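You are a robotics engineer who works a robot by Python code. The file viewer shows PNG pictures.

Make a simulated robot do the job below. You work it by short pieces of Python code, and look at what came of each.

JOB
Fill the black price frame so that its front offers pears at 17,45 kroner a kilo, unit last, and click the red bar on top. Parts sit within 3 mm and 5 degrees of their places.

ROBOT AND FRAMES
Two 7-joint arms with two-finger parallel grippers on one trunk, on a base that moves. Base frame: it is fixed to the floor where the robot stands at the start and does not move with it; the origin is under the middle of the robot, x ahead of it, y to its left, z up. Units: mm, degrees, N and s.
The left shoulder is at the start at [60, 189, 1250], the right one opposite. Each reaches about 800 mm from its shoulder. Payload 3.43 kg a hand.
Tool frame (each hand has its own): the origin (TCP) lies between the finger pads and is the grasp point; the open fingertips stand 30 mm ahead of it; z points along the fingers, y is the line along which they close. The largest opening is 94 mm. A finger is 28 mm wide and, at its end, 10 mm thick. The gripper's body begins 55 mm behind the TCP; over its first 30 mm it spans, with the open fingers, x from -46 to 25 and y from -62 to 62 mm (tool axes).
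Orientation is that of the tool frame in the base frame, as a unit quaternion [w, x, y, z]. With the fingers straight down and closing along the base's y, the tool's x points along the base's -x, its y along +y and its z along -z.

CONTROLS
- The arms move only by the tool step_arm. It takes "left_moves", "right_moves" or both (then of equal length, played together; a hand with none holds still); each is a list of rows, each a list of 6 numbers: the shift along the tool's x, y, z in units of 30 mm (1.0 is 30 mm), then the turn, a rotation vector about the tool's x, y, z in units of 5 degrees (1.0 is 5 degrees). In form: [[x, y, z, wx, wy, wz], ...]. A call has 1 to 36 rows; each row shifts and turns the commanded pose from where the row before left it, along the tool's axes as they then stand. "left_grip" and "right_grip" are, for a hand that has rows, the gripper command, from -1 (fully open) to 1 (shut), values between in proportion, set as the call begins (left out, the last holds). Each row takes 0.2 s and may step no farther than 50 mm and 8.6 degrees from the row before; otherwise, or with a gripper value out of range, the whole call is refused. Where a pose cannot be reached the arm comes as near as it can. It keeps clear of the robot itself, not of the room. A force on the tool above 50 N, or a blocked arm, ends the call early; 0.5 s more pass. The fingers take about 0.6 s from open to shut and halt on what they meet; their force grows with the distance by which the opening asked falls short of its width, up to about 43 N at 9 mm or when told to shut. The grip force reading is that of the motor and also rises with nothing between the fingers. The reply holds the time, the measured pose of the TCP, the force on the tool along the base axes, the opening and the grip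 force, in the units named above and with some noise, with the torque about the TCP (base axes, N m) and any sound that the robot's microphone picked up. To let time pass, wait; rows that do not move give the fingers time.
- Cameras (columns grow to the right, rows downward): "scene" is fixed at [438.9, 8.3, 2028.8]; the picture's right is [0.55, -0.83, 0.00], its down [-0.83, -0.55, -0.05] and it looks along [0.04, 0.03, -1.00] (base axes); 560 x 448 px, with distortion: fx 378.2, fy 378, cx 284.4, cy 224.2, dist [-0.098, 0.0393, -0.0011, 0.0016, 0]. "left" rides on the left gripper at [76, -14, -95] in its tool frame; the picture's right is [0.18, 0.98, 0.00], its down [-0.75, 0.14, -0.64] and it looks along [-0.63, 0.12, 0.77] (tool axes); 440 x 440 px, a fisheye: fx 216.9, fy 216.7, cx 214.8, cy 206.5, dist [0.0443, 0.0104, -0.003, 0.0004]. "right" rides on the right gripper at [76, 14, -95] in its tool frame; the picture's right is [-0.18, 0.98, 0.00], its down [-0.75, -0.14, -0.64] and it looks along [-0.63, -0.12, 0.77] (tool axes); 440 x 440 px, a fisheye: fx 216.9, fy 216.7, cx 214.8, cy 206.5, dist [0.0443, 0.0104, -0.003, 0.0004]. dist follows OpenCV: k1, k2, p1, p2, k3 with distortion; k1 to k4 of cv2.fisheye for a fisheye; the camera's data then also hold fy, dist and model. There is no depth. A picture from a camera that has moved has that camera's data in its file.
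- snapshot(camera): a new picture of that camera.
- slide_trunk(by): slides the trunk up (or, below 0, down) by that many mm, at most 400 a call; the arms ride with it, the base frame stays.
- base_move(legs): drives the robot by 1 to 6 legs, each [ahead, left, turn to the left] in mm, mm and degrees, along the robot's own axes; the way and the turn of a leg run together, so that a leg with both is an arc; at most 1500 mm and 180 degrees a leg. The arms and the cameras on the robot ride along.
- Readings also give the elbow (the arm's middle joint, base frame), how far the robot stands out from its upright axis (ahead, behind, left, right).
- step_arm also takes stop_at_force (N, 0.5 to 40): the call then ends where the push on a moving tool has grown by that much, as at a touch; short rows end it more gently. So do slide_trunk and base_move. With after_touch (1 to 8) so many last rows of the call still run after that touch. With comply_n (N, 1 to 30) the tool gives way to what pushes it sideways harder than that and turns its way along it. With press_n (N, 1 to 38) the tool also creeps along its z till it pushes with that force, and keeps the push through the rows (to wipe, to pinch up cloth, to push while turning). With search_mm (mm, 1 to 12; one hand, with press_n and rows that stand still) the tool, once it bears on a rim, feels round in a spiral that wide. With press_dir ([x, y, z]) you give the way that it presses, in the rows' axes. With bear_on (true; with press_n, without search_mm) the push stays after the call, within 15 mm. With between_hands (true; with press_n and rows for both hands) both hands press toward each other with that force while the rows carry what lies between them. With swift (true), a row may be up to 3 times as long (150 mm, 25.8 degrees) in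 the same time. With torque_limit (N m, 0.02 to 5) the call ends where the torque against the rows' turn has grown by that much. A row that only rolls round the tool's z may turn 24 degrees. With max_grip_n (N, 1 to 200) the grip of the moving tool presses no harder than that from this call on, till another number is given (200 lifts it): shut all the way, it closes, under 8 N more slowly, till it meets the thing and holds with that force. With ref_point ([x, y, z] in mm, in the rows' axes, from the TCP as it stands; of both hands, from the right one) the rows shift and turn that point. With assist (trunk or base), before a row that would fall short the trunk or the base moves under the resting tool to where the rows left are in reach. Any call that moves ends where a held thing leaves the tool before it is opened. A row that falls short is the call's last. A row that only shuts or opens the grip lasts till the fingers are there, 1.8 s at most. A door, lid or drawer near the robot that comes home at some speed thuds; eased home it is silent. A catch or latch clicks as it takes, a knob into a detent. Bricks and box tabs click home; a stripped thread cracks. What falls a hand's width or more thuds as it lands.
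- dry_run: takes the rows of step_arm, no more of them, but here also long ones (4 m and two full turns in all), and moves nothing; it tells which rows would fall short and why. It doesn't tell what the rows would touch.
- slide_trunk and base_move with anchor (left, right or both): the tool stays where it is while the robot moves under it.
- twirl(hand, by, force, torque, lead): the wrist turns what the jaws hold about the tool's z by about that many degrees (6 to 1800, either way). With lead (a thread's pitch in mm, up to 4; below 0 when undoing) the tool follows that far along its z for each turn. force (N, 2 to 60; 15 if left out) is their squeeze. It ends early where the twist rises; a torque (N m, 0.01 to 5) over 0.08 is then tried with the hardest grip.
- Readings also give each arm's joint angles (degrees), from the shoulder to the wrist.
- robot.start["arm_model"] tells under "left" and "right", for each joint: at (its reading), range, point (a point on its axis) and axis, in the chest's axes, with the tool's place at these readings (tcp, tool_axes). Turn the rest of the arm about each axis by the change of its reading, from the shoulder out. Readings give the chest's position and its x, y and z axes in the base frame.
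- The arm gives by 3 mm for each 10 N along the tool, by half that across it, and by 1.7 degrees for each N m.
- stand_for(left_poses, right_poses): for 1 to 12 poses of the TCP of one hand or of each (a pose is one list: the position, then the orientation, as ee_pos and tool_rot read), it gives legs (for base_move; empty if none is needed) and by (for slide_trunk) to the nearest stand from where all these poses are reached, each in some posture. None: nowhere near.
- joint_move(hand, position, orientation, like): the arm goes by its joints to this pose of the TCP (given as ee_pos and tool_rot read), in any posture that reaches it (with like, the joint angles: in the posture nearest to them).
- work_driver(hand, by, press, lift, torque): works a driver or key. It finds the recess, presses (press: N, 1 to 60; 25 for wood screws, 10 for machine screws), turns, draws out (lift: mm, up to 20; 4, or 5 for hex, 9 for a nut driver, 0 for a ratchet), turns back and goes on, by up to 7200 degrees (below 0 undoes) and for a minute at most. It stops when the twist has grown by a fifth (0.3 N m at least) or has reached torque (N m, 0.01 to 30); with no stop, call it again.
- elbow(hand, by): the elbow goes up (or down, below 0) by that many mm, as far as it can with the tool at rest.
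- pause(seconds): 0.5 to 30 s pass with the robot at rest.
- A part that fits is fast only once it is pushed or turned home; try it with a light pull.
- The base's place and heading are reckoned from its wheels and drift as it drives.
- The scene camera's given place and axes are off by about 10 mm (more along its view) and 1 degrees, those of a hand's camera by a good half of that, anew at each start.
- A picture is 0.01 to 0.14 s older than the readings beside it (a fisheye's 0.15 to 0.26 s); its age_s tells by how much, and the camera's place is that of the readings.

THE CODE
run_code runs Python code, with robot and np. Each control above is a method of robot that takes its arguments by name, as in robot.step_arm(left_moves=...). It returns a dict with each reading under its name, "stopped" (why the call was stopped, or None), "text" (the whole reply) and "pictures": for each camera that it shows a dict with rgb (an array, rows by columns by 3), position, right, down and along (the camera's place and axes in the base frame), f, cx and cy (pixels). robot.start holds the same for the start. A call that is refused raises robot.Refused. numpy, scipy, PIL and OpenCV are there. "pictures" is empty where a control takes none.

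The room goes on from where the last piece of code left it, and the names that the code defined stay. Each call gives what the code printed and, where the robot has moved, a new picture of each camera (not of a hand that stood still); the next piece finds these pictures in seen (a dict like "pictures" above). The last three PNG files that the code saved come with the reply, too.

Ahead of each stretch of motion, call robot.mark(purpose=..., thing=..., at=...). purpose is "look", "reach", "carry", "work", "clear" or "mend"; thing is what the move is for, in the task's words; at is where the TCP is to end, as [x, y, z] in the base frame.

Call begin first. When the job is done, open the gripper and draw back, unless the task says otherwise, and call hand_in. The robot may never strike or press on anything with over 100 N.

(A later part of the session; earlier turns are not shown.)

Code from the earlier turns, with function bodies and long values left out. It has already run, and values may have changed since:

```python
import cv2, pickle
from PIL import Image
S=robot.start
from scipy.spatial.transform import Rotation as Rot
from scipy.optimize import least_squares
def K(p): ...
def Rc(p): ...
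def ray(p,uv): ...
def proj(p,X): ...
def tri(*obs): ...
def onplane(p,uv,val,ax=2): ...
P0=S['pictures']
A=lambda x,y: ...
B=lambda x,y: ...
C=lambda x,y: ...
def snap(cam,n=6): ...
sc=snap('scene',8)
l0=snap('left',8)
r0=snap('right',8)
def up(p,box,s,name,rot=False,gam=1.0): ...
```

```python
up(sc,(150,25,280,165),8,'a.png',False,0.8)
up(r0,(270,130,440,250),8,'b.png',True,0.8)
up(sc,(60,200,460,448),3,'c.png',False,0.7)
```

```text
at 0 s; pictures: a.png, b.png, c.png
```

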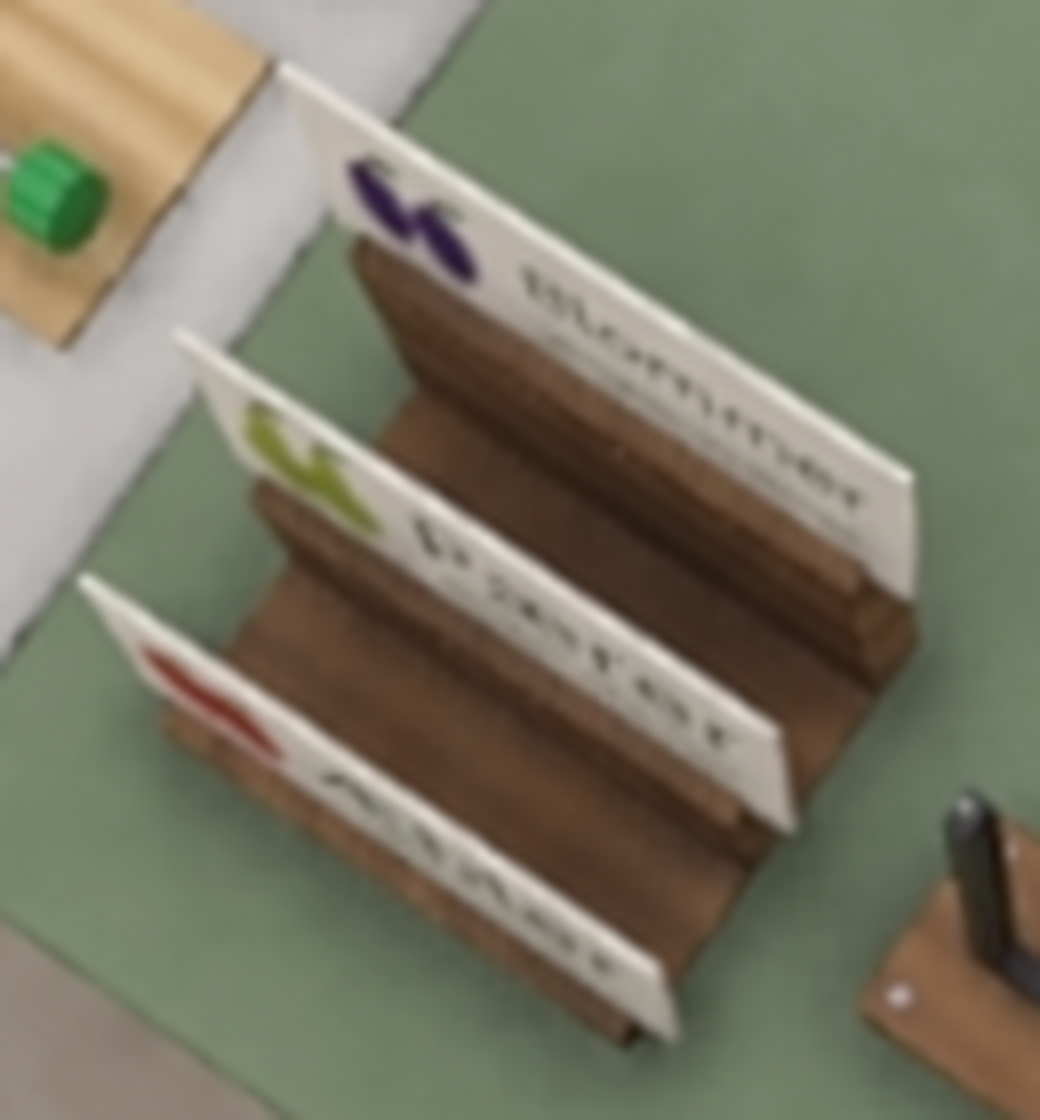

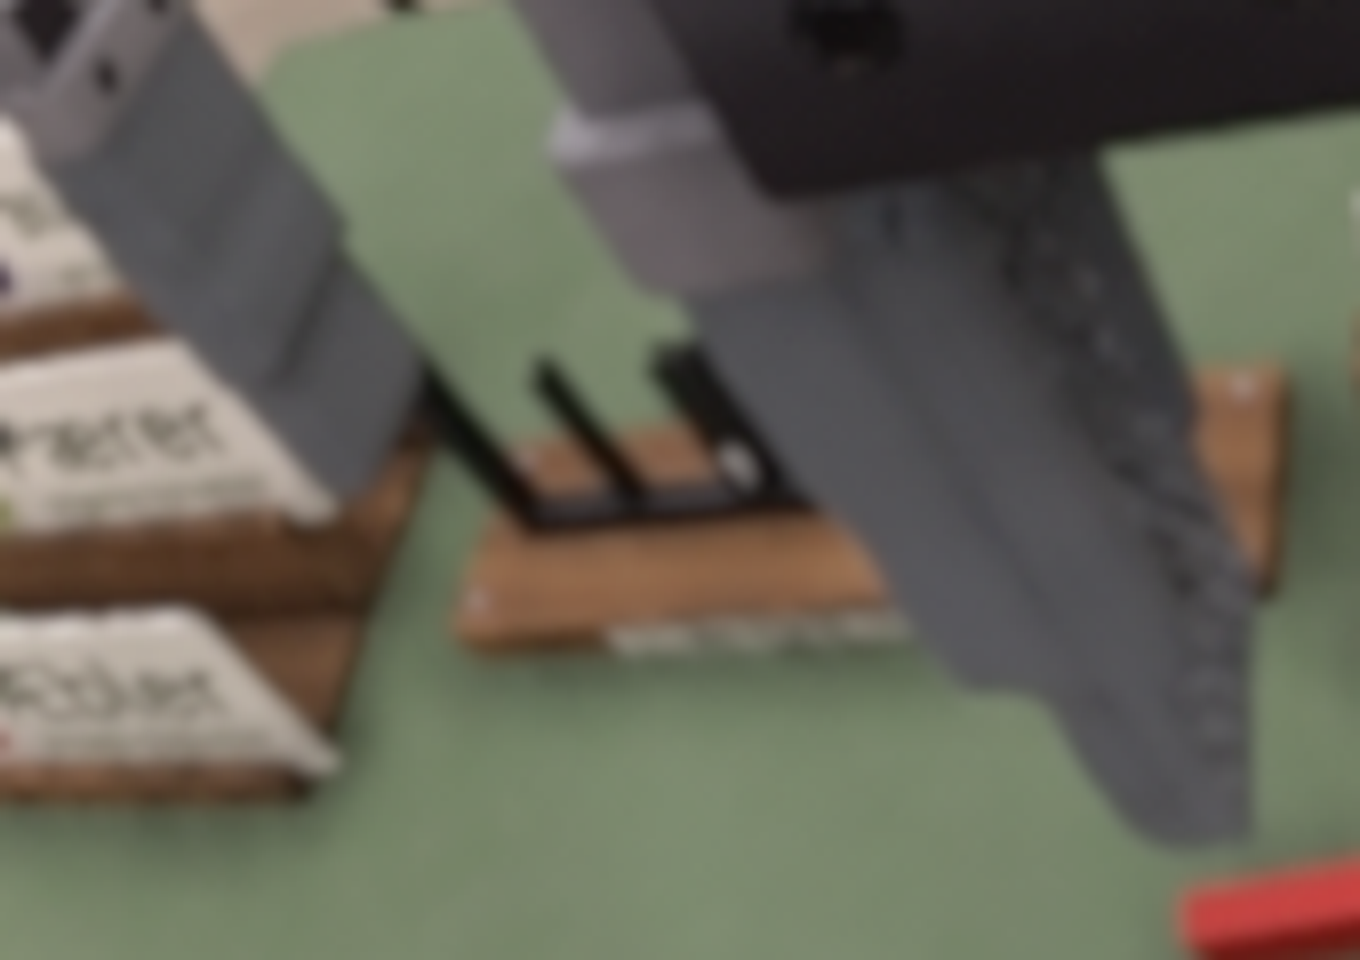

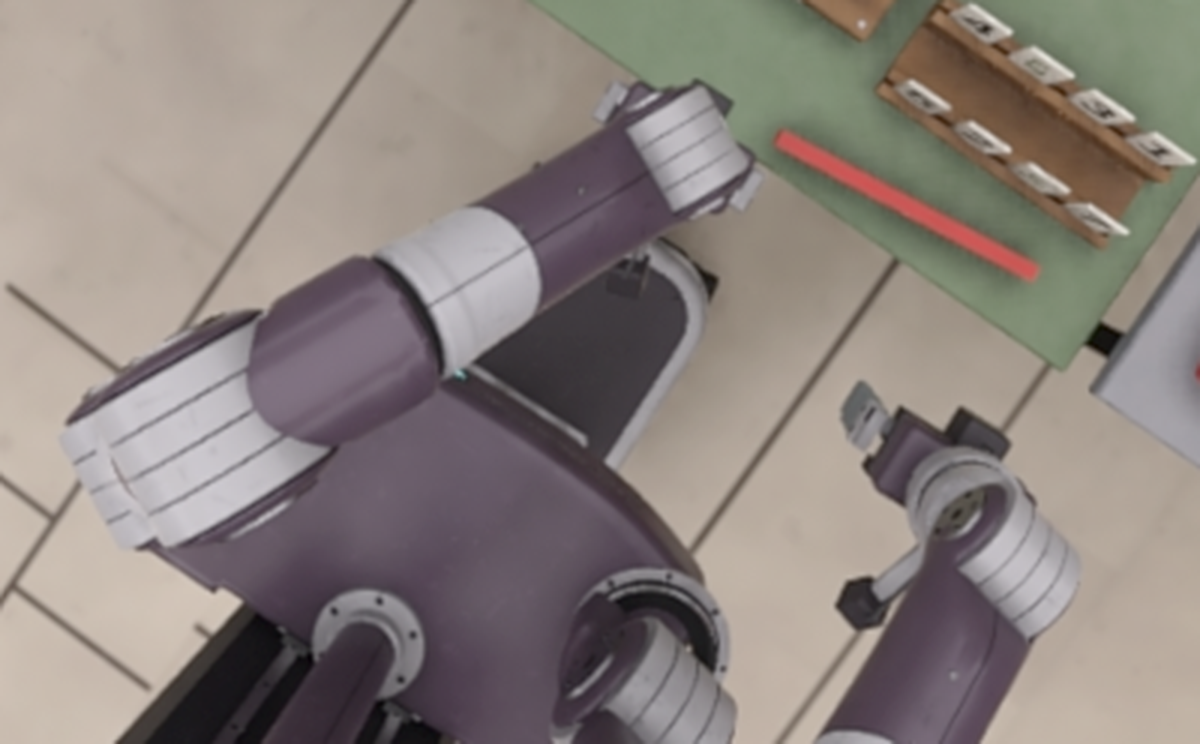

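```python
def cv(box,s,rot):
    if rot: return lambda x,y: np.array([box[2]-x/s-.5,box[3]-y/s-.5])
    return lambda x,y: np.array([box[0]+x/s-.5,box[1]+y/s-.5])
def q2R(q): return Rot.from_quat([q[1],q[2],q[3],q[0]]).as_matrix()
def R2q(R):
    q=Rot.from_matrix(R).as_quat(); return [float(q[3]),float(q[0]),float(q[1]),float(q[2])]
V={'sc':sc,'l0':l0,'r0':r0}
sc['cam']='scene'; l0['cam']='left'; r0['cam']='right'
for v in V.values(): v['stand']=0
OBS=[]
def add(v,f,d):
    for k,xy in d.items(): OBS.append((v,k,f(*xy)))
add('l0',cv((135,145,295,250),9,1),dict(sFR=(1225,757),sBR=(1241,544),comma=(560,470),pinR=(1325,112),d1=(335,275),d2=(553,308),d3=(782,350),d4=(996,386)))
add('sc',cv((250,115,370,220),10,0),dict(sFR=(972,930),sBR=(1104,752),sFL=(123,345),sBL=(260,163),comma=(536,492),pinR=(1098,718),pinL=(208,107),d2=(554,443),d3=(714,560),d4=(862,662),d1=(388,334)))
add('sc',cv((310,190,470,305),9,0),{'4L':(660,104),'4R':(786,186),'kL':(848,234),'kR':(972,317),'3L':(1030,362),'3R':(1155,445),'1L':(1214,490),'1R':(1337,573),'5L':(480,333),'5R':(602,413),'2L':(660,458),'2R':(782,539),'sL':(840,582),'sR':(959,662),'7L':(1018,705),'7R':(1135,786),'barL':(90,499),'barR':(860,915)})
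add('l0',cv((15,85,175,205),9,1),{'kR':(927,57),'3L':(1005,77),'3R':(1152,104),'1L':(1220,118),'1R':(1350,144),'5R':(650,398),'2L':(735,412),'2R':(908,440),'sL':(988,451),'sR':(1140,473),'7L':(1210,482),'7R':(1343,498),'barL':(75,880),'barR':(1180,852)})
add('r0',cv((150,120,310,245),9,1),{'4L':(358,179),'4R':(528,161),'kL':(602,153),'kR':(777,136),'3L':(850,129),'3R':(1020,115),'1L':(1094,108),'1R':(1253,97),'5L':(377,502),'5R':(556,483),'2L':(632,474),'2R':(815,457),'sL':(888,449),'sR':(1068,430),'7L':(1140,422),'7R':(1312,405),'barL':(162,992),'barR':(1236,760),'sBR':(228,389)})
add('l0',cv((295,155,415,275),9,1),dict(PL=(258,240),AL=(180,545),AR=(795,700),ARb=(915,922),tFL=(64,975)))
add('sc',cv((150,25,280,165),8,0),dict(PL=(177,332),PR=(778,735),PRb=(795,832),AL=(82,580),AR=(658,968),ARb=(678,1040),BL=(282,67),BR=(912,480)))
add('r0',cv((270,130,440,250),8,1),dict(AR=(190,610),ARb=(340,770),sFL=(478,602),sBL=(527,458),comma=(738,463),PRb=(338,517)))
OBS.append(('sc','tFL',A(22,412)[1]))
def corr(p,d):
    q=dict(p); R=Rc(p); R2=R@Rot.from_rotvec(np.radians(d[3:6])).as_matrix()
    q['position']=p['position']+R@d[:3]; q['right'],q['down'],q['along']=R2.T
    return q
names=[n for n in sorted({o[1] for o in OBS}) if sum(o[1]==n for o in OBS)>1]
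X0=np.array([tri(*[(V[v],uv) for v,k,uv in OBS if k==n])[0] for n in names])
def res(x):
    D={'scene':x[:6],'left':x[6:12],'right':x[12:18]}; X=dict(zip(names,x[18:].reshape(-1,3)))
    W={k:corr(v,D[v['cam']]) for k,v in V.items()}
    r=[(proj(W[v],X[k])-uv)/.4 for v,k,uv in OBS if k in X]
    r+=[x[:6]/[10,10,15,.8,.8,.8],x[6:12]/[3,3,3,.5,.5,.5],x[12:18]/[3,3,3,.5,.5,.5]]
    for g in (['sFR','sBR','sFL','sBL'],['4L','4R','kL','kR','3L','3R','1L','1R'],['5L','5R','2L','2R','sL','sR','7L','7R'],['AL','AR'],['barL','barR'],['d1','d2','d3','d4']):
        z=np.array([X[n][2] for n in g]); r.append((z-z.mean())/.3)
    return np.concatenate(r)
o=least_squares(res,np.r_[np.zeros(18),X0.ravel()],loss='soft_l1')
print(o.cost,o.x[:18].reshape(3,6))
for n,X in zip(names,o.x[18:].reshape(-1,3)): print(n,X)
scc=corr(sc,o.x[:6])
print('base front',onplane(scc,[[285,283],[295,297]],250))
print('table corner',onplane(scc,[[413,322],[523,160]],780))
```

```text
20.915949244116618 [[-2.91  5.11 13.9  -0.91 -0.69  0.94]
 [ 0.37  0.76  2.81  0.19 -0.08  0.22]
 [-0.98  0.08 -2.49 -0.37  0.81 -0.52]]
1L [ 653.61 -380.48  937.12]
1R [ 651.87 -429.18  937.07]
2L [ 572.15 -232.05  897.42]
2R [ 569.91 -281.61  897.35]
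3L [ 656.32 -308.06  937.14]
3R [ 654.98 -357.26  937.08]
4L [ 662.05 -163.56  937.14]
4R [ 661.08 -212.65  937.08]
5L [ 574.48 -160.19  897.4 ]
5R [ 573.56 -209.43  897.36]
7L [ 565.63 -376.27  897.39]
7R [ 563.55 -425.15  897.34]
AL [576.43 560.48 917.61]
AR [567.15 294.11 917.64]
ARb [559.94 296.89 816.03]
PL [662.87 556.31 971.22]
PRb [646.39 290.94 866.89]
barL [459.73 -85.22 844.94]
barR [ 482.41 -387.2   844.97]
comma [642.32  90.53 871.47]
d1 [646.61 146.11 933.83]
d2 [645.26  89.19 933.84]
d3 [641.49  32.22 933.86]
d4 [639.41 -19.29 933.86]
kL [ 659.35 -235.96  937.13]
kR [ 658.49 -285.11  937.09]
pinR [ 641.83  -76.49 1029.48]
sBL [689.76 223.36 837.82]
sBR [675.11 -98.73 837.83]
sFL [618.15 227.32 837.79]
sFR [604.83 -95.24 837.82]
sL [ 568.65 -304.41  897.41]
sR [ 566.71 -353.41  897.36]
tFL [462.21 629.03 807.44]
base front [[ 238.14  -93.07  250.  ]
 [ 208.11 -167.4   250.  ]]
table corner [[ 413.02 -486.15  780.  ]
 [1071.58 -519.68  780.  ]]
at 0 s; pictures: none, as the robot has not moved
```

```python
YAW=-2.4
def Rz(a): return Rot.from_euler('z',a,degrees=True).as_matrix()
def Ry(a): return Rot.from_euler('y',a,degrees=True).as_matrix()
def Rx(a): return Rot.from_euler('x',a,degrees=True).as_matrix()
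RD=np.diag([-1.,1,-1])
def ori(side,lean=0,yaw=None):
    # side +1: camera on +y ; -1: camera on -y ; lean: the hand's back leans toward the camera side
    y=YAW if yaw is None else yaw
    return Rz(y)@Rz(-90*side)@RD@Ry(-lean)
print(ori(1,25),ori(-1,25))
def pose(p,R): return [float(a) for a in p]+R2q(R)
RP=[pose([653,-412,940],ori(-1,27)),pose([653,-412,1020],ori(-1,27)),pose([647,165,1110],ori(-1,27)),pose([647,165,925],ori(-1,27)),pose([565,-400,905],ori(-1)),pose([645,120,925],ori(-1)),pose([645,120,1030],ori(-1)),pose([470,-236,852],ori(-1)),pose([642,64,1050],ori(-1)),pose([642,64,1090],ori(-1))]
LP=[pose([659,-253,940],ori(1,27)),pose([640,-38,1110],ori(1,27)),pose([640,-38,925],ori(1,27)),pose([574,-185,905],ori(1)),pose([640,6,925],ori(1)),pose([657,423,975],ori(1)),pose([657,423,1130],ori(1)),pose([642,64,1140],ori(1)),pose([642,64,1020],ori(1))]
print(robot.stand_for(left_poses=LP,right_poses=RP))
AM=S['arm_model']
def fk(h,q,allpts=False):
    m=AM[h]; R=np.eye(3); t=np.zeros(3); pts=[]
    for i in range(7):
        a=np.array(m['axis'][i]); a=a/np.linalg.norm(a); p=np.array(m['point'][i])
        pts.append(R@p+t)
        Ri=Rot.from_rotvec(a*np.radians(q[i]-m['at'][i])).as_matrix()
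        t=t+R@(p-Ri@p); R=R@Ri
    P=R@np.array(m['tcp'])+t; RR=R@np.array(m['tool_axes']).T
    return (P,RR,pts) if allpts else (P,RR)
def ik(h,p,R,chest,q0=None):
    m=AM[h]; rg=np.array(m['range']); q0=np.clip(m['at'] if q0 is None else q0,rg[:,0]+1,rg[:,1]-1)
    def f(q):
        P,RR=fk(h,q); return np.r_[P+chest-p,3*np.degrees(Rot.from_matrix(RR.T@R).as_rotvec()),0.002*(q-rg.mean(1))]
    o=least_squares(f,q0,bounds=(rg[:,0],rg[:,1])); return o.x,np.linalg.norm(o.fun[:6])
for ch in ([170,0,1249],[200,0,1249],[200,0,1200]):
    print(ch)
    for h,PP in (('right',RP),('left',LP)):
        for ps in PP:
            q,e=ik(h,np.array(ps[:3]),q2R(ps[3:]),np.array(ch)); print(h,ps[:3],q.round(0),round(e,1))
```

```text
[[ 0.04  1.   -0.02]
 [ 0.91 -0.04 -0.42]
 [-0.42  0.   -0.91]] [[-0.04 -1.    0.02]
 [-0.91  0.04  0.42]
 [-0.42  0.   -0.91]]
{'stopped': None, 'text': 'legs: [[300.0, 0.0, 0.0], [0.0, 0.0, -15.0]]\nby: 0.0', 'legs': [[300.0, 0.0, 0.0], [0.0, 0.0, -15.0]], 'by': 0.0, 'pictures': {}}
[170, 0, 1249]
right [653.0, -412.0, 940.0] [  37.   79.  -12.   75.   27.   55. -142.] 9.9
right [653.0, -412.0, 1020.0] [  37.   66.  -12.   84.   26.   55. -141.] 18.9
right [647.0, 165.0, 1110.0] [-32.  38.  21.  68.  34.  42. -79.] 0.0
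right [647.0, 165.0, 925.0] [-32.  56.  40.  44.  44.  33. -91.] 0.0
right [565.0, -400.0, 905.0] [  32.   50.   25.   87.   -0.   17. -120.] 0.0
right [645.0, 120.0, 925.0] [-37.  68.  11.  58.   0.  43. -51.] 0.0
right [645.0, 120.0, 1030.0] [-37.  54.  10.  65.   0.  51. -51.] 0.0
right [470.0, -236.0, 852.0] [ 11.  48.  39. 107.  -0. -14. -99.] 0.0
right [642.0, 64.0, 1050.0] [-31.  45.  14.  76.   0.  46. -56.] 0.0
right [642.0, 64.0, 1090.0] [-31.  41.  12.  76.   0.  51. -56.] 0.0
left [659.0, -253.0, 940.0] [-39.  80.   8.  37.  32.  43. -75.] 0.0
left [640.0, -38.0, 1110.0] [ -18.   26.   29.   79.   38.   45. -102.] 0.0
left [640.0, -38.0, 925.0] [ -18.   62.    9.   87. -118.  -30.   48.] 0.0
left [574.0, -185.0, 905.0] [-47.  69.  12.  59.   0.  40. -45.] 0.0
left [640.0, 6.0, 925.0] [-24.  54.  20.  77.  -0.  28. -68.] 0.0
left [657.0, 423.0, 975.0] [  29.   54.   15.   71.   -0.   39. -121.] 0.0
left [657.0, 423.0, 1130.0] [  29.   49.  -12.   88.   -0.   55. -121.] 1.5
left [642.0, 64.0, 1140.0] [-17.  27.  13.  89.  -0.  51. -75.] 0.0
left [642.0, 64.0, 1020.0] [-17.  39.  19.  88.  -0.  34. -75.] 0.0
[200, 0, 1249]
right [653.0, -412.0, 940.0] [  39.   66.   12.   63. -155.  -58.   36.] 0.0
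right [653.0, -412.0, 1020.0] [  39.   64.  -12.   89.   26.   55. -144.] 12.2
right [647.0, 165.0, 1110.0] [-34.  32.  26.  73.  36.  39. -80.] 0.0
right [647.0, 165.0, 925.0] [-34.  48.  52.  42.  47.  30. -93.] 0.0
right [565.0, -400.0, 905.0] [  35.   47.   27.   93.   -0.   13. -122.] 0.0
right [645.0, 120.0, 925.0] [-39.  62.  15.  66.   0.  37. -49.] 0.0
right [645.0, 120.0, 1030.0] [-39.  49.  13.  72.   0.  46. -49.] 0.0
right [470.0, -236.0, 852.0] [  13.   48.   42.  110.   -0.  -20. -100.] 0.0
right [642.0, 64.0, 1050.0] [-33.  40.  16.  83.   0.  42. -54.] 0.0
right [642.0, 64.0, 1090.0] [-33.  36.  14.  83.   0.  47. -54.] 0.0
left [659.0, -253.0, 940.0] [-41.  69.  19.  43.  36.  37. -79.] 0.0
left [640.0, -38.0, 1110.0] [ -19.   19.   34.   84.   40.   42. -104.] 0.0
left [640.0, -38.0, 925.0] [ -19.   59.   10.   94. -107.  -27.   38.] 0.0
left [574.0, -185.0, 905.0] [-50.  65.  15.  65.   0.  35. -43.] 0.0
left [640.0, 6.0, 925.0] [-26.  50.  23.  84.  -0.  23. -67.] 0.0
left [657.0, 423.0, 975.0] [  30.   49.   18.   78.   -0.   35. -123.] 0.0
left [657.0, 423.0, 1130.0] [  30.   33.   12.   82.   -0.   53. -123.] 0.0
left [642.0, 64.0, 1140.0] [-18.  22.  14.  97.  -0.  47. -74.] 0.0
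left [642.0, 64.0, 1020.0] [-18.  34.  21.  95.  -0.  30. -74.] 0.0
[200, 0, 1200]
right [653.0, -412.0, 940.0] [  39.   69.  -12.   86.   26.   55. -144.] 7.6
right [653.0, -412.0, 1020.0] [  39.   56.  -12.   94.   26.   55. -142.] 21.2
right [647.0, 165.0, 1110.0] [-34.  30.  19.  75.  32.  44. -75.] 0.0
right [647.0, 165.0, 925.0] [-34.  41.  47.  52.  45.  31. -91.] 0.0
right [565.0, -400.0, 905.0] [  35.   40.   26.   98.   -0.   17. -122.] 0.0
right [645.0, 120.0, 925.0] [-39.  55.  14.  70.   0.  41. -49.] 0.0
right [645.0, 120.0, 1030.0] [-39.  44.  11.  73.   0.  52. -49.] 0.0
right [470.0, -236.0, 852.0] [  13.   39.   39.  119.   -0.  -17. -100.] 0.0
right [642.0, 64.0, 1050.0] [-33.  35.  14.  83.   0.  48. -54.] 0.0
right [642.0, 64.0, 1090.0] [-33.  32.  12.  82.   0.  54. -54.] 0.0
left [659.0, -253.0, 940.0] [-41.  62.  18.  49.  35.  39. -77.] 0.0
left [640.0, -38.0, 1110.0] [-19.  17.  26.  88.  37.  47. -98.] 0.0
left [640.0, -38.0, 925.0] [ -19.   51.    9.   99. -114.  -28.   46.] 0.0
left [574.0, -185.0, 905.0] [-50.  57.  15.  69.   0.  38. -43.] 0.0
left [640.0, 6.0, 925.0] [-26.  43.  21.  88.  -0.  28. -67.] 0.0
left [657.0, 423.0, 975.0] [  30.   43.   16.   81.   -0.   39. -123.] 0.0
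left [657.0, 423.0, 1130.0] [  30.   39.  -12.   95.   -0.   55. -123.] 8.1
left [642.0, 64.0, 1140.0] [-18.  20.   9.  96.  -0.  55. -74.] 0.0
left [642.0, 64.0, 1020.0] [-18.  29.  18.  97.  -0.  36. -74.] 0.0
at 0 s; pictures: scene
```

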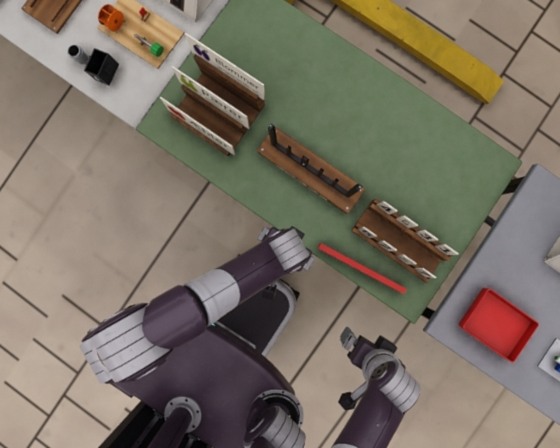

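```python
print(onplane(scc,[[215,322],[245,341],[275,362]],1200))
RP=[pose([653,-412,945],ori(-1,22)),pose([653,-412,1000],ori(-1,22)),pose([647,165,1120],ori(-1,22)),pose([647,165,925],ori(-1,22)),pose([565,-400,905],ori(-1)),pose([470,-236,852],ori(1)),pose([642,64,1090],ori(1)),pose([659,-253,940],ori(1,22)),pose([640,-30,1120],ori(1,22)),pose([640,-30,1030],ori(1,22)),pose([640,-30,925],ori(1,22))]
LP=[pose([657,423,975],ori(1)),pose([657,423,1090],ori(1)),pose([642,64,1150],ori(1)),pose([659,-253,940],ori(1,22)),pose([640,-30,1120],ori(1,22))]
def ikf(h,p,R,chest):
    m=AM[h]; rg=np.array(m['range']); rg[5]=[-5,90]; rg[4]=[-89,89]
    q0=np.array([0,45,15,80,0,35,0.])
    q0[6]=(-90 if (R[1,0]>0)==(h=='left') else 90)
    def f(q):
        P,RR=fk(h,q); return np.r_[P+chest-p,3*np.degrees(Rot.from_matrix(RR.T@R).as_rotvec()),0.01*(q[5])]
    o=least_squares(f,q0,bounds=(rg[:,0],rg[:,1])); return o.x,np.linalg.norm(o.fun[:6])
for ch in ([230,-40,1249],[250,-60,1249],[230,-40,1300],[250,-30,1320]):
    print(ch)
    for h,PP in (('right',RP),('left',LP)):
        print(h,[(int(q[5]),round(e)) for q,e in (ikf(h,np.array(ps[:3]),q2R(ps[3:]),np.array(ch)) for ps in PP)])
```

```text
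[[ 189.68   43.49 1200.  ]
 [ 190.41  -33.33 1200.  ]
 [ 186.98 -112.39 1200.  ]]
[230, -40, 1249]
right [(41, 0), (45, 0), (37, 0), (21, 0), (0, 0), (-4, 1), (45, 0), (26, 0), (61, 0), (50, 0), (41, 0)]
left [(31, 0), (45, 0), (42, 0), (26, 0), (35, 0)]
[250, -60, 1249]
right [(36, 0), (40, 0), (36, 0), (19, 0), (0, 0), (-4, 7), (44, 0), (25, 0), (62, 0), (50, 0), (41, 0)]
left [(30, 0), (44, 0), (40, 0), (22, 0), (34, 0)]
[230, -40, 1300]
right [(38, 0), (41, 0), (31, 0), (19, 0), (0, 0), (-4, 6), (38, 0), (24, 0), (55, 0), (45, 0), (39, 0)]
left [(27, 0), (38, 0), (33, 0), (25, 0), (29, 0)]
[250, -30, 1320]
right [(36, 0), (38, 0), (26, 0), (16, 0), (0, 0), (-4, 13), (32, 0), (22, 0), (49, 0), (40, 0), (34, 0)]
left [(21, 0), (32, 0), (27, 0), (22, 0), (25, 0)]
at 0 s; pictures: none, as the robot has not moved
```

```python
robot.mark(purpose='reach',thing='digit 1 and the price frame',at=[536,-295,1232])
r=robot.base_move(legs=[[210,-40,0]])
print(r['text'])
LAST=r
def keep(name,cam,n=6):
    p=snap(cam,n); p['cam']=cam; p['stand']=1
    if cam!='scene':
        p['tcp']=np.array(LAST[cam+'_ee_pos']); p['R']=q2R(LAST[cam+'_tool_rot']); p['w']=LAST[cam+'_width']
    V[name]=p; return p
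keep('l1','left'); keep('r1','right'); keep('sc1','scene')
```

```text
clock: 2.3
left_ee_pos: [626.4, -37.1, 1191.3]
left_tool_rot: [-0.001, 0.001, 1.0, 0.001]
left_ft_force: [0.4, 0.3, -0.7]
left_moment: [0.0, -0.02, 0.01]
left_width: 93.9
left_finger_force: 0.1
left_joint angles: [-27.4, 20.9, 4.8, 99.8, 0.0, 54.6, 27.4]
left_elbow: [411.3, 75.5, 1526.3]
right_ee_pos: [536.9, -297.0, 1231.4]
right_tool_rot: [-0.001, 0.001, 1.0, 0.0]
right_ft_force: [0.9, 0.4, 0.5]
right_moment: [0.01, -0.03, 0.02]
right_width: 94.0
right_finger_force: 0.0
right_joint angles: [14.0, -3.4, 5.6, 122.8, 0.0, 55.1, -14.0]
right_elbow: [302.9, -235.6, 1563.9]
trunk travel left (down, up): [-822.0, 168.0]
robot x, y, heading: [211.1, -37.3, -0.5]
stands out: [466.0, 255.0, 276.0, 318.0]
chest position: [213.9, -40.8, 1250.3]
chest axes: [[1.0, -0.0027, -0.0013], [0.0027, 1.0, 0.0006], [0.0013, -0.0007, 1.0]]
at 2 s; pictures: scene, right, left
```

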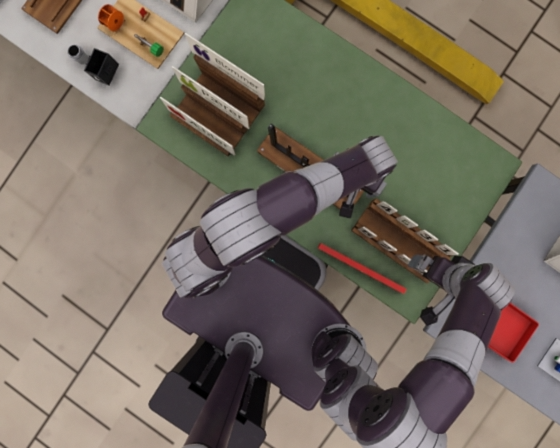

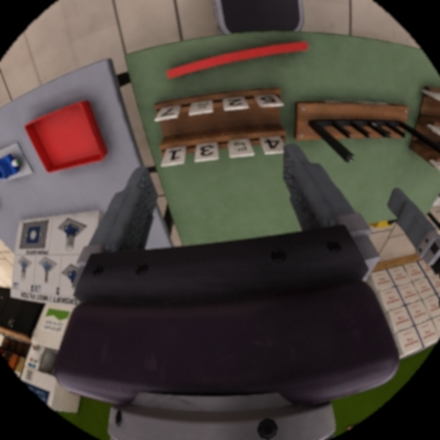

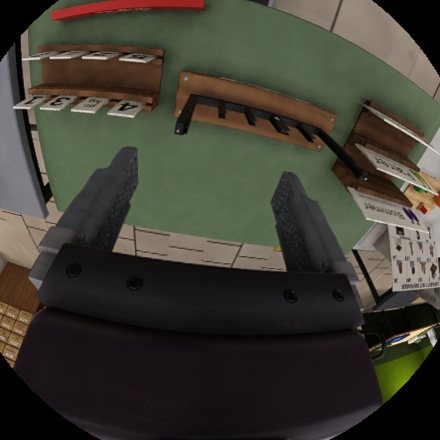

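```python
up(V['l1'],(165,60,385,195),7,'a.png',True,0.6)
up(V['l1'],(5,0,215,130),7,'b.png',True,0.8)
up(V['r1'],(145,35,440,180),5.5,'c.png',True,0.7)
```

```text
at 2 s; pictures: a.png, b.png, c.png
```

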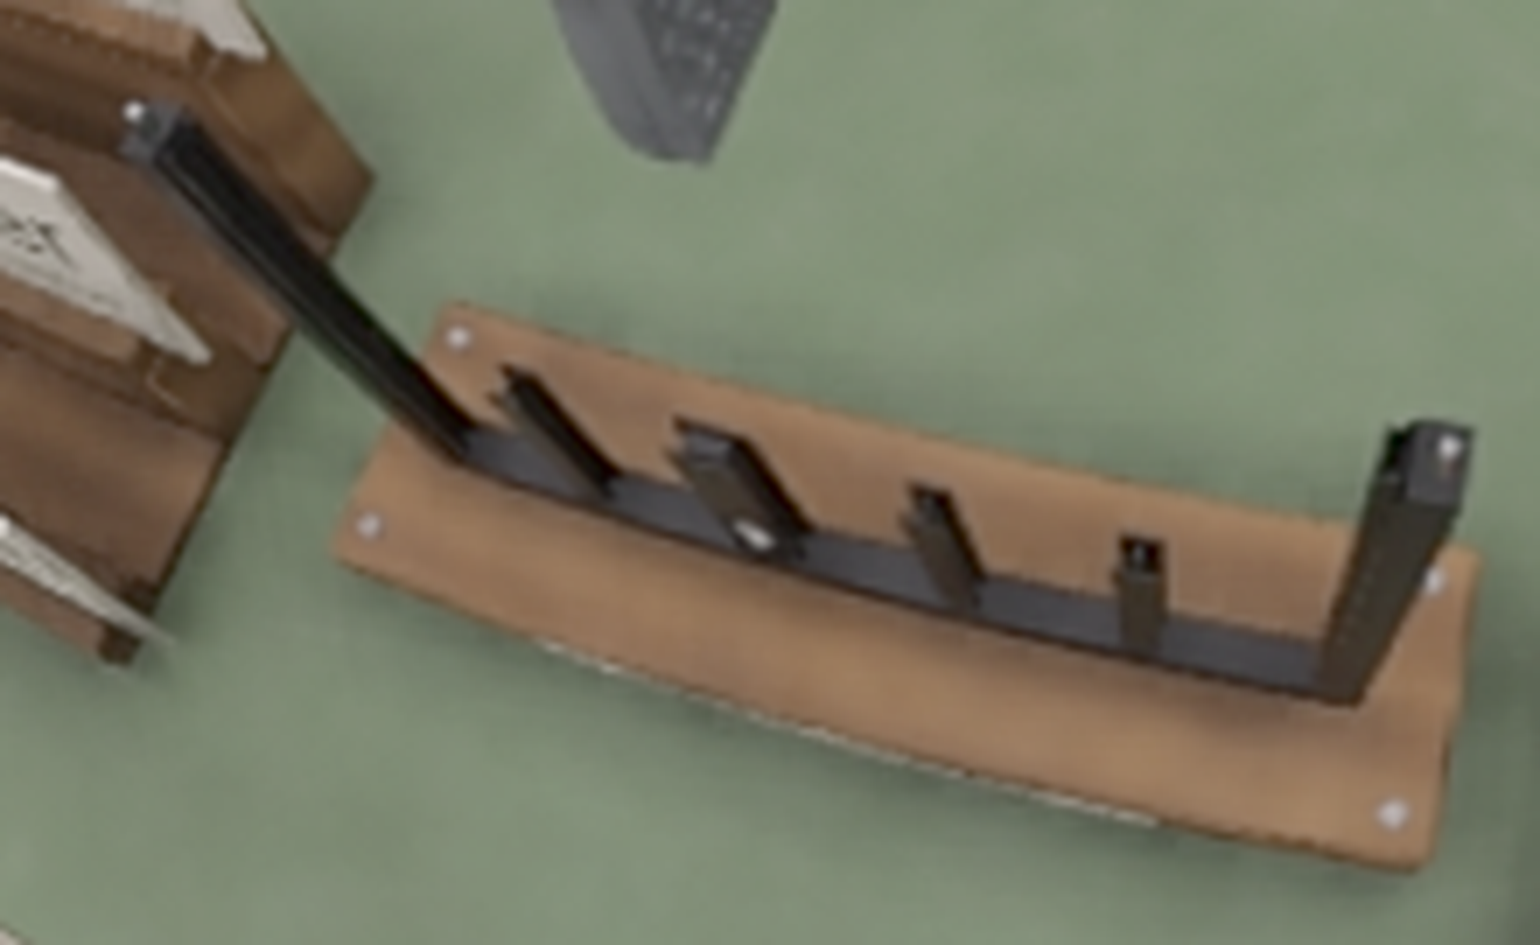

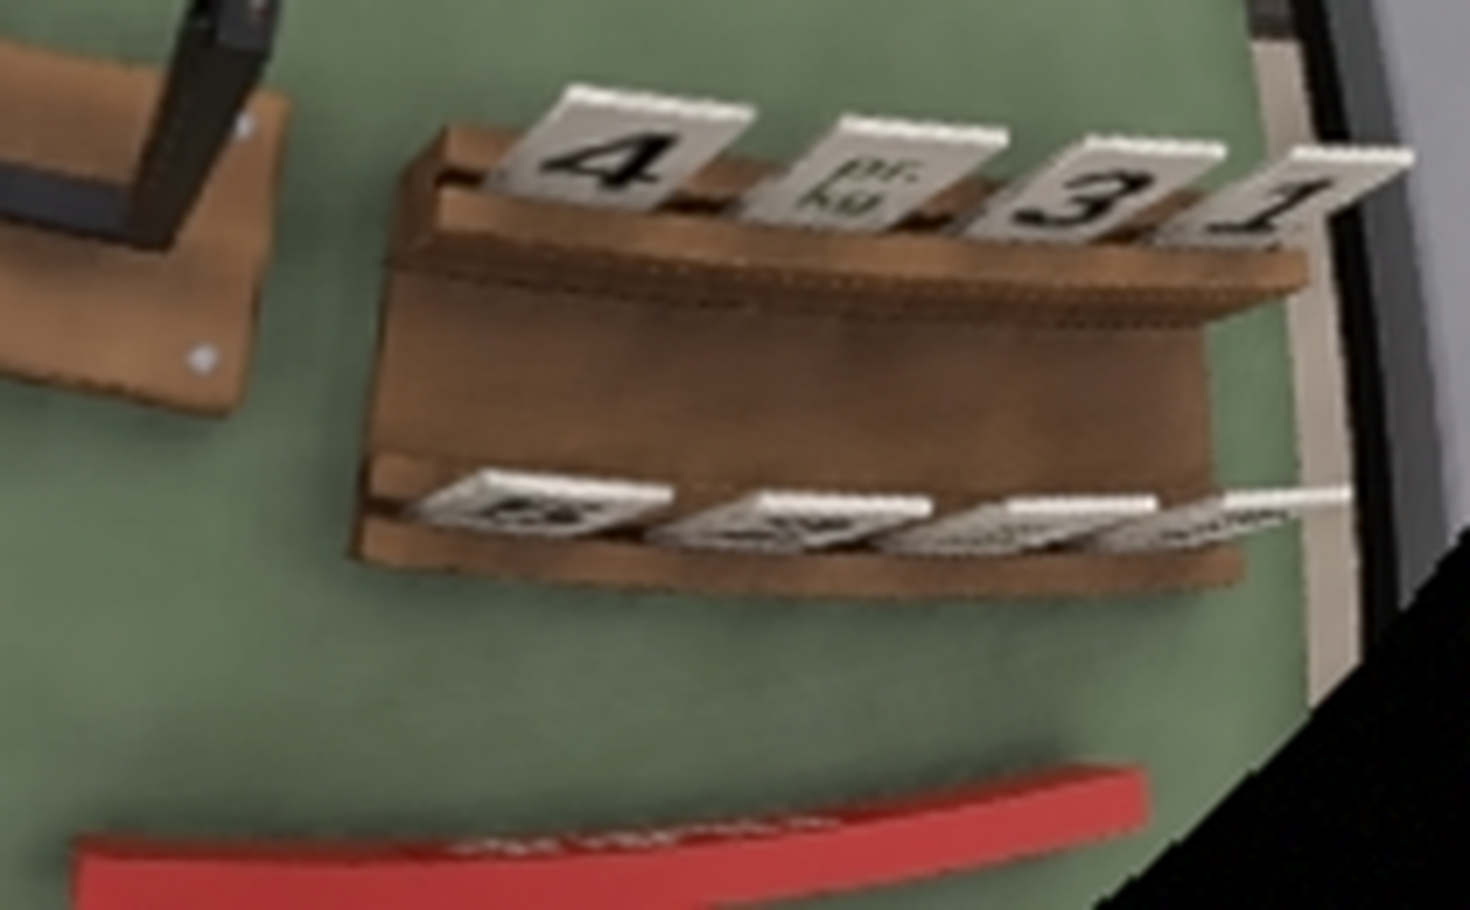

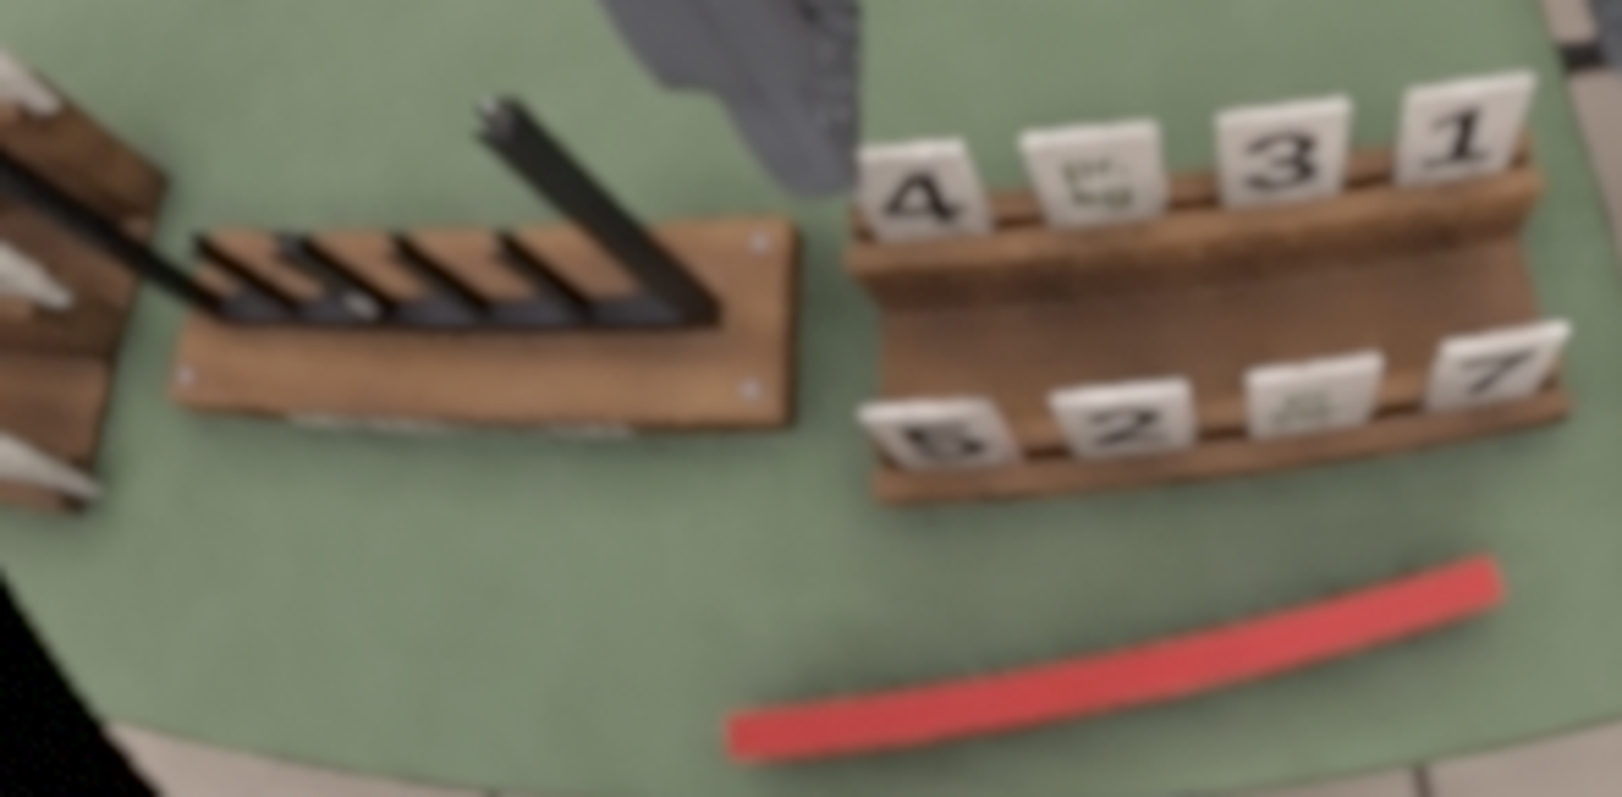

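```python
add('l1',cv((165,60,385,195),7,1),dict(sFR=(1393,814),sBR=(1433,579),sFL=(369,525),sBL=(458,337),comma=(753,535),pinR=(1449,447),pinL=(134,112),d2=(704,446),d4=(1140,556),d3=(926,505),d1=(510,388),PR=(55,181),PRb=(210,358),ARb=(176,644)))
add('l1',cv((5,0,215,130),7,1),{'4L':(568,94),'4R':(754,113),'kL':(843,124),'kR':(1007,136),'3L':(1087,144),'3R':(1224,150),'1L':(1295,155),'1R':(1413,156),'5L':(483,477),'5R':(672,493),'2L':(760,501),'2R':(931,506),'sL':(1008,507),'sR':(1156,504),'7L':(1225,500),'7R':(1352,493),'barR':(1146,797)})
add('r1',cv((145,35,440,180),5.5,1),{'4R':(962,145),'kL':(1021,139),'kR':(1158,127),'3L':(1217,119),'3R':(1350,102),'1L':(1407,95),'1R':(1534,78),'5L':(859,412),'5R':(995,404),'2L':(1052,399),'2R':(1188,385),'sL':(1247,378),'sR':(1382,359),'7L':(1440,349),'7R':(1570,327),'barL':(728,738),'barR':(1497,577),'sBR':(760,241),'sFR':(750,388),'sFL':(186,377),'comma':(360,304),'pinR':(487,108)})
GROUPS=[['sFR','sBR','sFL','sBL'],['4L','4R','kL','kR','3L','3R','1L','1R'],['5L','5R','2L','2R','sL','sR','7L','7R'],['AL','AR'],['PL','PR'],['barL','barR'],['d1','d2','d3','d4'],['pinL','pinR']]
def shiftw(p,d):
    q=dict(p); R=Rz(d[2]); q['position']=R@p['position']+[d[0],d[1],0]
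    for k in ('right','down','along'): q[k]=R@p[k]
    return q
CAL={}; PT={}; W={}; EXTRA=[]
def BA(verbose=True):
    global CAL,PT,W
    names=[n for n in sorted({o[1] for o in OBS}) if sum(o[1]==n for o in OBS)>1]
    vs=sorted({o[0] for o in OBS}); nv=len(vs)
    X0=np.array([tri(*[(V[v],uv) for v,k,uv in OBS if k==n])[0] for n in names]); ix={n:i for i,n in enumerate(names)}
    byv={v:([ix[k] for vv,k,uv in OBS if vv==v and k in ix],np.array([uv for vv,k,uv in OBS if vv==v and k in ix])) for v in vs}
    def unpack(x):
        D={'scene':x[:6],'left':x[6:12],'right':x[12:18]}; E=x[21:21+6*nv].reshape(-1,6); X=x[21+6*nv:].reshape(-1,3)
        W={}
        for v,e in zip(vs,E):
            q=corr(V[v],D[V[v]['cam']]+e)
            if V[v]['stand']==0: q=shiftw(q,x[18:21])
            W[v]=q
        return D,E,X,W
    def res(x):
        D,E,X,W=unpack(x)
        r=[((proj(W[v],X[byv[v][0]])-byv[v][1])/.35).ravel() for v in vs]
        r+=[x[:6]/[8,8,15,.8,.8,.8],x[6:12]/[4,4,5,.5,.5,.5],x[12:18]/[4,4,5,.5,.5,.5],x[18:21]/[4,4,.4],(E/[.3,.3,.3,.08,.08,.08]).ravel()]
        for g in GROUPS:
            z=np.array([X[ix[n]][2] for n in g if n in ix]); r.append((z-z.mean())/.3)
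        for f in EXTRA: r.append(f(D,dict(zip(names,X))))
        return np.concatenate(r)
    o=least_squares(res,np.r_[np.zeros(21+6*nv),X0.ravel()]); o=least_squares(res,o.x,loss='soft_l1',f_scale=1.5,max_nfev=30)
    CAL,E,X,W=unpack(o.x); PT=dict(zip(names,X))
    sd=np.sqrt(np.diag(np.linalg.inv(o.jac.T@o.jac)))
    print('cost',o.cost,len(o.fun)-len(o.x)); print(o.x[:18].reshape(3,6)); print('sd',sd[:18].reshape(3,6)); print('odo',o.x[18:21])
    for v in vs:
        e=proj(W[v],X[byv[v][0]])-byv[v][1]; print(v,'rms',np.sqrt((e**2).mean()).round(2),E[vs.index(v)],[(names[i],a.round(1)) for i,a in zip(byv[v][0],e) if np.abs(a).max()>.9])
    if verbose:
        for n,a,s in zip(names,X,sd[21+6*nv:].reshape(-1,3)): print(n,a,s)
BA()
```

```text
cost 66.13399738213273 206
[[-3.08  1.05  5.73 -0.95 -0.62  1.11]
 [ 2.51 -1.55  4.39 -0.17 -0.36  0.22]
 [-2.97  3.41 -2.91 -0.09  0.66 -0.44]]
sd [[4.99 5.51 9.46 0.29 0.26 0.39]
 [3.37 3.17 4.13 0.18 0.27 0.3 ]
 [3.67 3.34 4.01 0.19 0.3  0.3 ]]
odo [ 2.44  0.54 -0.03]
l0 rms 0.31 [-0.1   0.06 -0.03  0.01 -0.    0.01] [('pinR', array([-0.5,  1.6]))]
l1 rms 0.23 [ 0.11 -0.07  0.04 -0.01 -0.    0.  ] []
r0 rms 0.25 [ 0.09 -0.07  0.01  0.01  0.05 -0.  ] []
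r1 rms 0.25 [-0.1   0.08 -0.02 -0.01 -0.03 -0.01] [('5R', array([0.9, 0.2]))]
sc rms 0.22 [-0.    0.    0.   -0.01 -0.01  0.01] []
1L [ 659.67 -384.73  933.29] [4.45 4.76 6.61]
1R [ 657.81 -434.21  933.12] [4.56 5.23 6.61]
2L [ 577.92 -234.57  892.18] [3.86 3.64 7.05]
2R [ 575.75 -284.61  892.04] [3.92 3.92 7.05]
3L [ 662.87 -311.76  933.3 ] [4.33 4.16 6.61]
3R [ 661.33 -361.3   933.09] [4.41 4.55 6.61]
4L [ 669.08 -165.78  933.23] [4.25 3.54 6.61]
4R [ 667.82 -215.09  933.12] [4.26 3.64 6.61]
5L [ 581.14 -161.65  892.13] [3.83 3.47 7.05]
5R [ 579.4  -211.64  892.03] [3.85 3.58 7.05]
7L [ 571.43 -380.34  892.19] [4.09 4.68 7.05]
7R [ 568.93 -430.4   892.06] [4.21 5.15 7.05]
AL [585.23 567.67 911.45] [ 6.04 10.53  7.13]
AR [575.01 298.52 911.54] [4.79 6.97 7.13]
ARb [567.09 299.98 809.84] [4.89 7.23 8.41]
PL [673.43 564.71 963.92] [ 6.34 10.43  6.56]
PR [662.55 293.37 963.85] [5.06 6.91 6.56]
PRb [654.89 294.74 862.02] [5.18 7.15 7.75]
barL [464.62 -85.26 839.94] [3.8  3.62 7.69]
barR [ 486.78 -390.69  839.97] [4.08 4.83 7.7 ]
comma [649.64  91.79 866.6 ] [4.53 4.85 7.52]
d1 [655.7  148.33 927.13] [4.59 5.32 6.74]
d2 [653.94  90.97 927.17] [4.43 4.75 6.74]
d3 [651.1   32.73 927.13] [4.32 4.26 6.74]
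d4 [648.84 -19.82 927.13] [4.22 3.91 6.74]
kL [ 666.28 -238.62  933.3 ] [4.27 3.75 6.61]
kR [ 664.66 -288.44  933.1 ] [4.31 4.   6.61]
pinL [ 660.84  210.26 1030.24] [4.69 5.92 5.66]
pinR [ 648.13  -76.78 1030.16] [4.02 3.52 5.65]
sBL [697.22 226.46 832.49] [5.26 6.4  7.83]
sBR [682.51 -99.79 832.48] [4.52 3.75 7.83]
sFL [625.6  230.09 832.43] [4.79 6.34 7.83]
sFR [611.76 -96.19 832.5 ] [4.07 3.65 7.83]
sL [ 574.5  -307.33  892.21] [3.95 4.07 7.05]
sR [ 572.37 -357.21  892.07] [4.04 4.46 7.05]
tFL [470.53 638.77 797.28] [ 6.38 11.88  8.99]
at 2 s; pictures: none, as the robot has not moved
```

```python
from scipy.spatial.transform import Slerp
from scipy.ndimage import gaussian_filter1d
def cur(h): return np.array(LAST[h+'_ee_pos'],float),q2R(LAST[h+'_tool_rot'])
def ang(Ra,Rb): return np.degrees(np.linalg.norm(Rot.from_matrix(Ra.T@Rb).as_rotvec()))
def path(start,wps,step=35,astep=6.5,n=None,blend=12,ease=True):
    ps=[np.array(start[0],float)]+[np.array(w[0],float) for w in wps]; Rs=[start[1]]+[w[1] for w in wps]
    L=[max(np.linalg.norm(ps[i+1]-ps[i]),ang(Rs[i],Rs[i+1])*step/astep,1e-3) for i in range(len(wps))]
    s=np.r_[0,np.cumsum(L)]; N=max(int(s[-1]),20); t=np.linspace(0,s[-1],N+1)
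    Pp=np.stack([np.interp(t,s,np.array(ps)[:,k]) for k in range(3)],1)
    if len(wps)>1 and blend:
        m=min(N,4*blend); Q=np.r_[2*Pp[0]-Pp[m:0:-1],Pp,2*Pp[-1]-Pp[::-1][1:m+1]]
        Q=gaussian_filter1d(Q,blend,axis=0)[m:m+N+1]; Q[0]=Pp[0]; Q[-1]=Pp[-1]; Pp=Q
    sl=Slerp(s,Rot.from_matrix(Rs))
    if n is None: n=int(np.ceil(s[-1]/step))+(1 if ease else 0)
    w=np.ones(n)
    if ease and n>2: w[0]=w[-1]=.5
    u=np.clip(np.cumsum(w)/w.sum()*s[-1],0,s[-1])
    return [(np.array([np.interp(a,t,Pp[:,k]) for k in range(3)]),sl(a).as_matrix()) for a in u]
def rows(start,poses):
    p,R=start; out=[]
    for p2,R2 in poses:
        out.append([float(a) for a in np.r_[R.T@(p2-p)/30,np.degrees(Rot.from_matrix(R.T@R2).as_rotvec())/5]]); p,R=p2,R2
    return out
def gv(w): return float(np.clip(1-2*w/94,-1,1))
CMD={'left':cur('left'),'right':cur('right')}
def go(left=None,right=None,lw=None,rw=None,dry=False,step=35,astep=6.5,n=None,blend=12,ease=True,hold=0,**kw):
    global LAST
    T={h:w for h,w in (('left',left),('right',right)) if w is not None}
    if n is None: n=max(len(path(CMD[h],w,step,astep,None,blend,ease)) for h,w in T.items())
    a={h+'_moves':rows(CMD[h],path(CMD[h],w,step,astep,n,blend,ease))+[[0.]*6]*hold for h,w in T.items()}
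    if dry:
        r=robot.dry_run(**a); print(n,'rows:',r['text']); return r
    if lw is not None: a['left_grip']=gv(lw)
    if rw is not None: a['right_grip']=gv(rw)
    r=robot.step_arm(**a,**kw); LAST={**LAST,**{k:v for k,v in r.items() if k!='pictures'}}
    for h,w in T.items():
        p,R=cur(h)
        print(h,'t',r['clock'],'pos',p,'err',p-w[-1][0],'rot err',np.degrees(Rot.from_matrix(R@w[-1][1].T).as_rotvec()),'F',r[h+'_ft_force'],'M',r[h+'_moment'],'w',r[h+'_width'],r[h+'_finger_force'],'q',r[h+'_joint angles'])
        CMD[h]=(p,R) if (r['stopped'] or 'comply_n' in kw or 'press_n' in kw) else (np.array(w[-1][0],float),w[-1][1])
    known=set(S.keys())
    print('stopped',r['stopped'],{k:v for k,v in r.items() if k not in known},'chest',r.get('chest position'))
    return r
def look(head,pitch): return Rz(head)@Ry(-pitch)@RD
def camat(h,p,R):
    b=V['l1' if h=='left' else 'r1']; q=dict(b); M=R@b['R'].T
    q['position']=p+M@(b['position']-b['tcp'])
    for k in ('right','down','along'): q[k]=M@b[k]
    return q
go(right=[([658,-425,1020],ori(-1,20))],dry=True)
for p,hd,pt in (([520,230,960],-35,40),([510,240,990],-35,45),([530,200,950],-25,40)):
    R=look(hd,pt); print(p,hd,pt,ik('left',np.array(p),R,np.array(LAST['chest position'])))
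    print(proj(camat('left',np.array(p),R),[PT[k] for k in ('pinL','pinR','sFL','sFR','d1','d4')]).round(0).tolist())
    go(left=[([540,170,1130],look(hd*.6,pt*.6)),(p,R)],dry=True)
```

```text
15 rows: every row is in reach
[520, 230, 960] -35 40 (array([ 48.42,  37.4 ,  37.28, 122.98, -64.62, -44.9 , -25.25]), np.float64(0.00018688110237889073))
[[247.0, 290.0], [96.0, 254.0], [268.0, 119.0], [96.0, 149.0], [209.0, 202.0], [123.0, 200.0]]
13 rows: every row is in reach
[510, 240, 990] -35 45 (array([ 55.83,  35.34,  33.74, 127.02, -75.21, -46.92, -22.3 ]), np.float64(0.00020797837033890128))
[[245.0, 253.0], [102.0, 225.0], [267.0, 94.0], [102.0, 125.0], [211.0, 172.0], [129.0, 173.0]]
13 rows: every row is in reach
[530, 200, 950] -25 40 (array([ 37.84,  35.42,  46.57, 122.3 , -44.43, -54.67, -26.66]), np.float64(0.00016329863212772037))
[[249.0, 301.0], [70.0, 259.0], [278.0, 122.0], [71.0, 138.0], [207.0, 206.0], [102.0, 199.0]]
13 rows: left hand would fall short: row 13 (row 13: joint 3, 7 at its end (1 is at the shoulder); short by 18.0 mm and 2.0 degrees; another posture of the arm reaches the last pose; with assist the robot looks for a place from which the rows are in reach)
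at 2 s; pictures: scene
```

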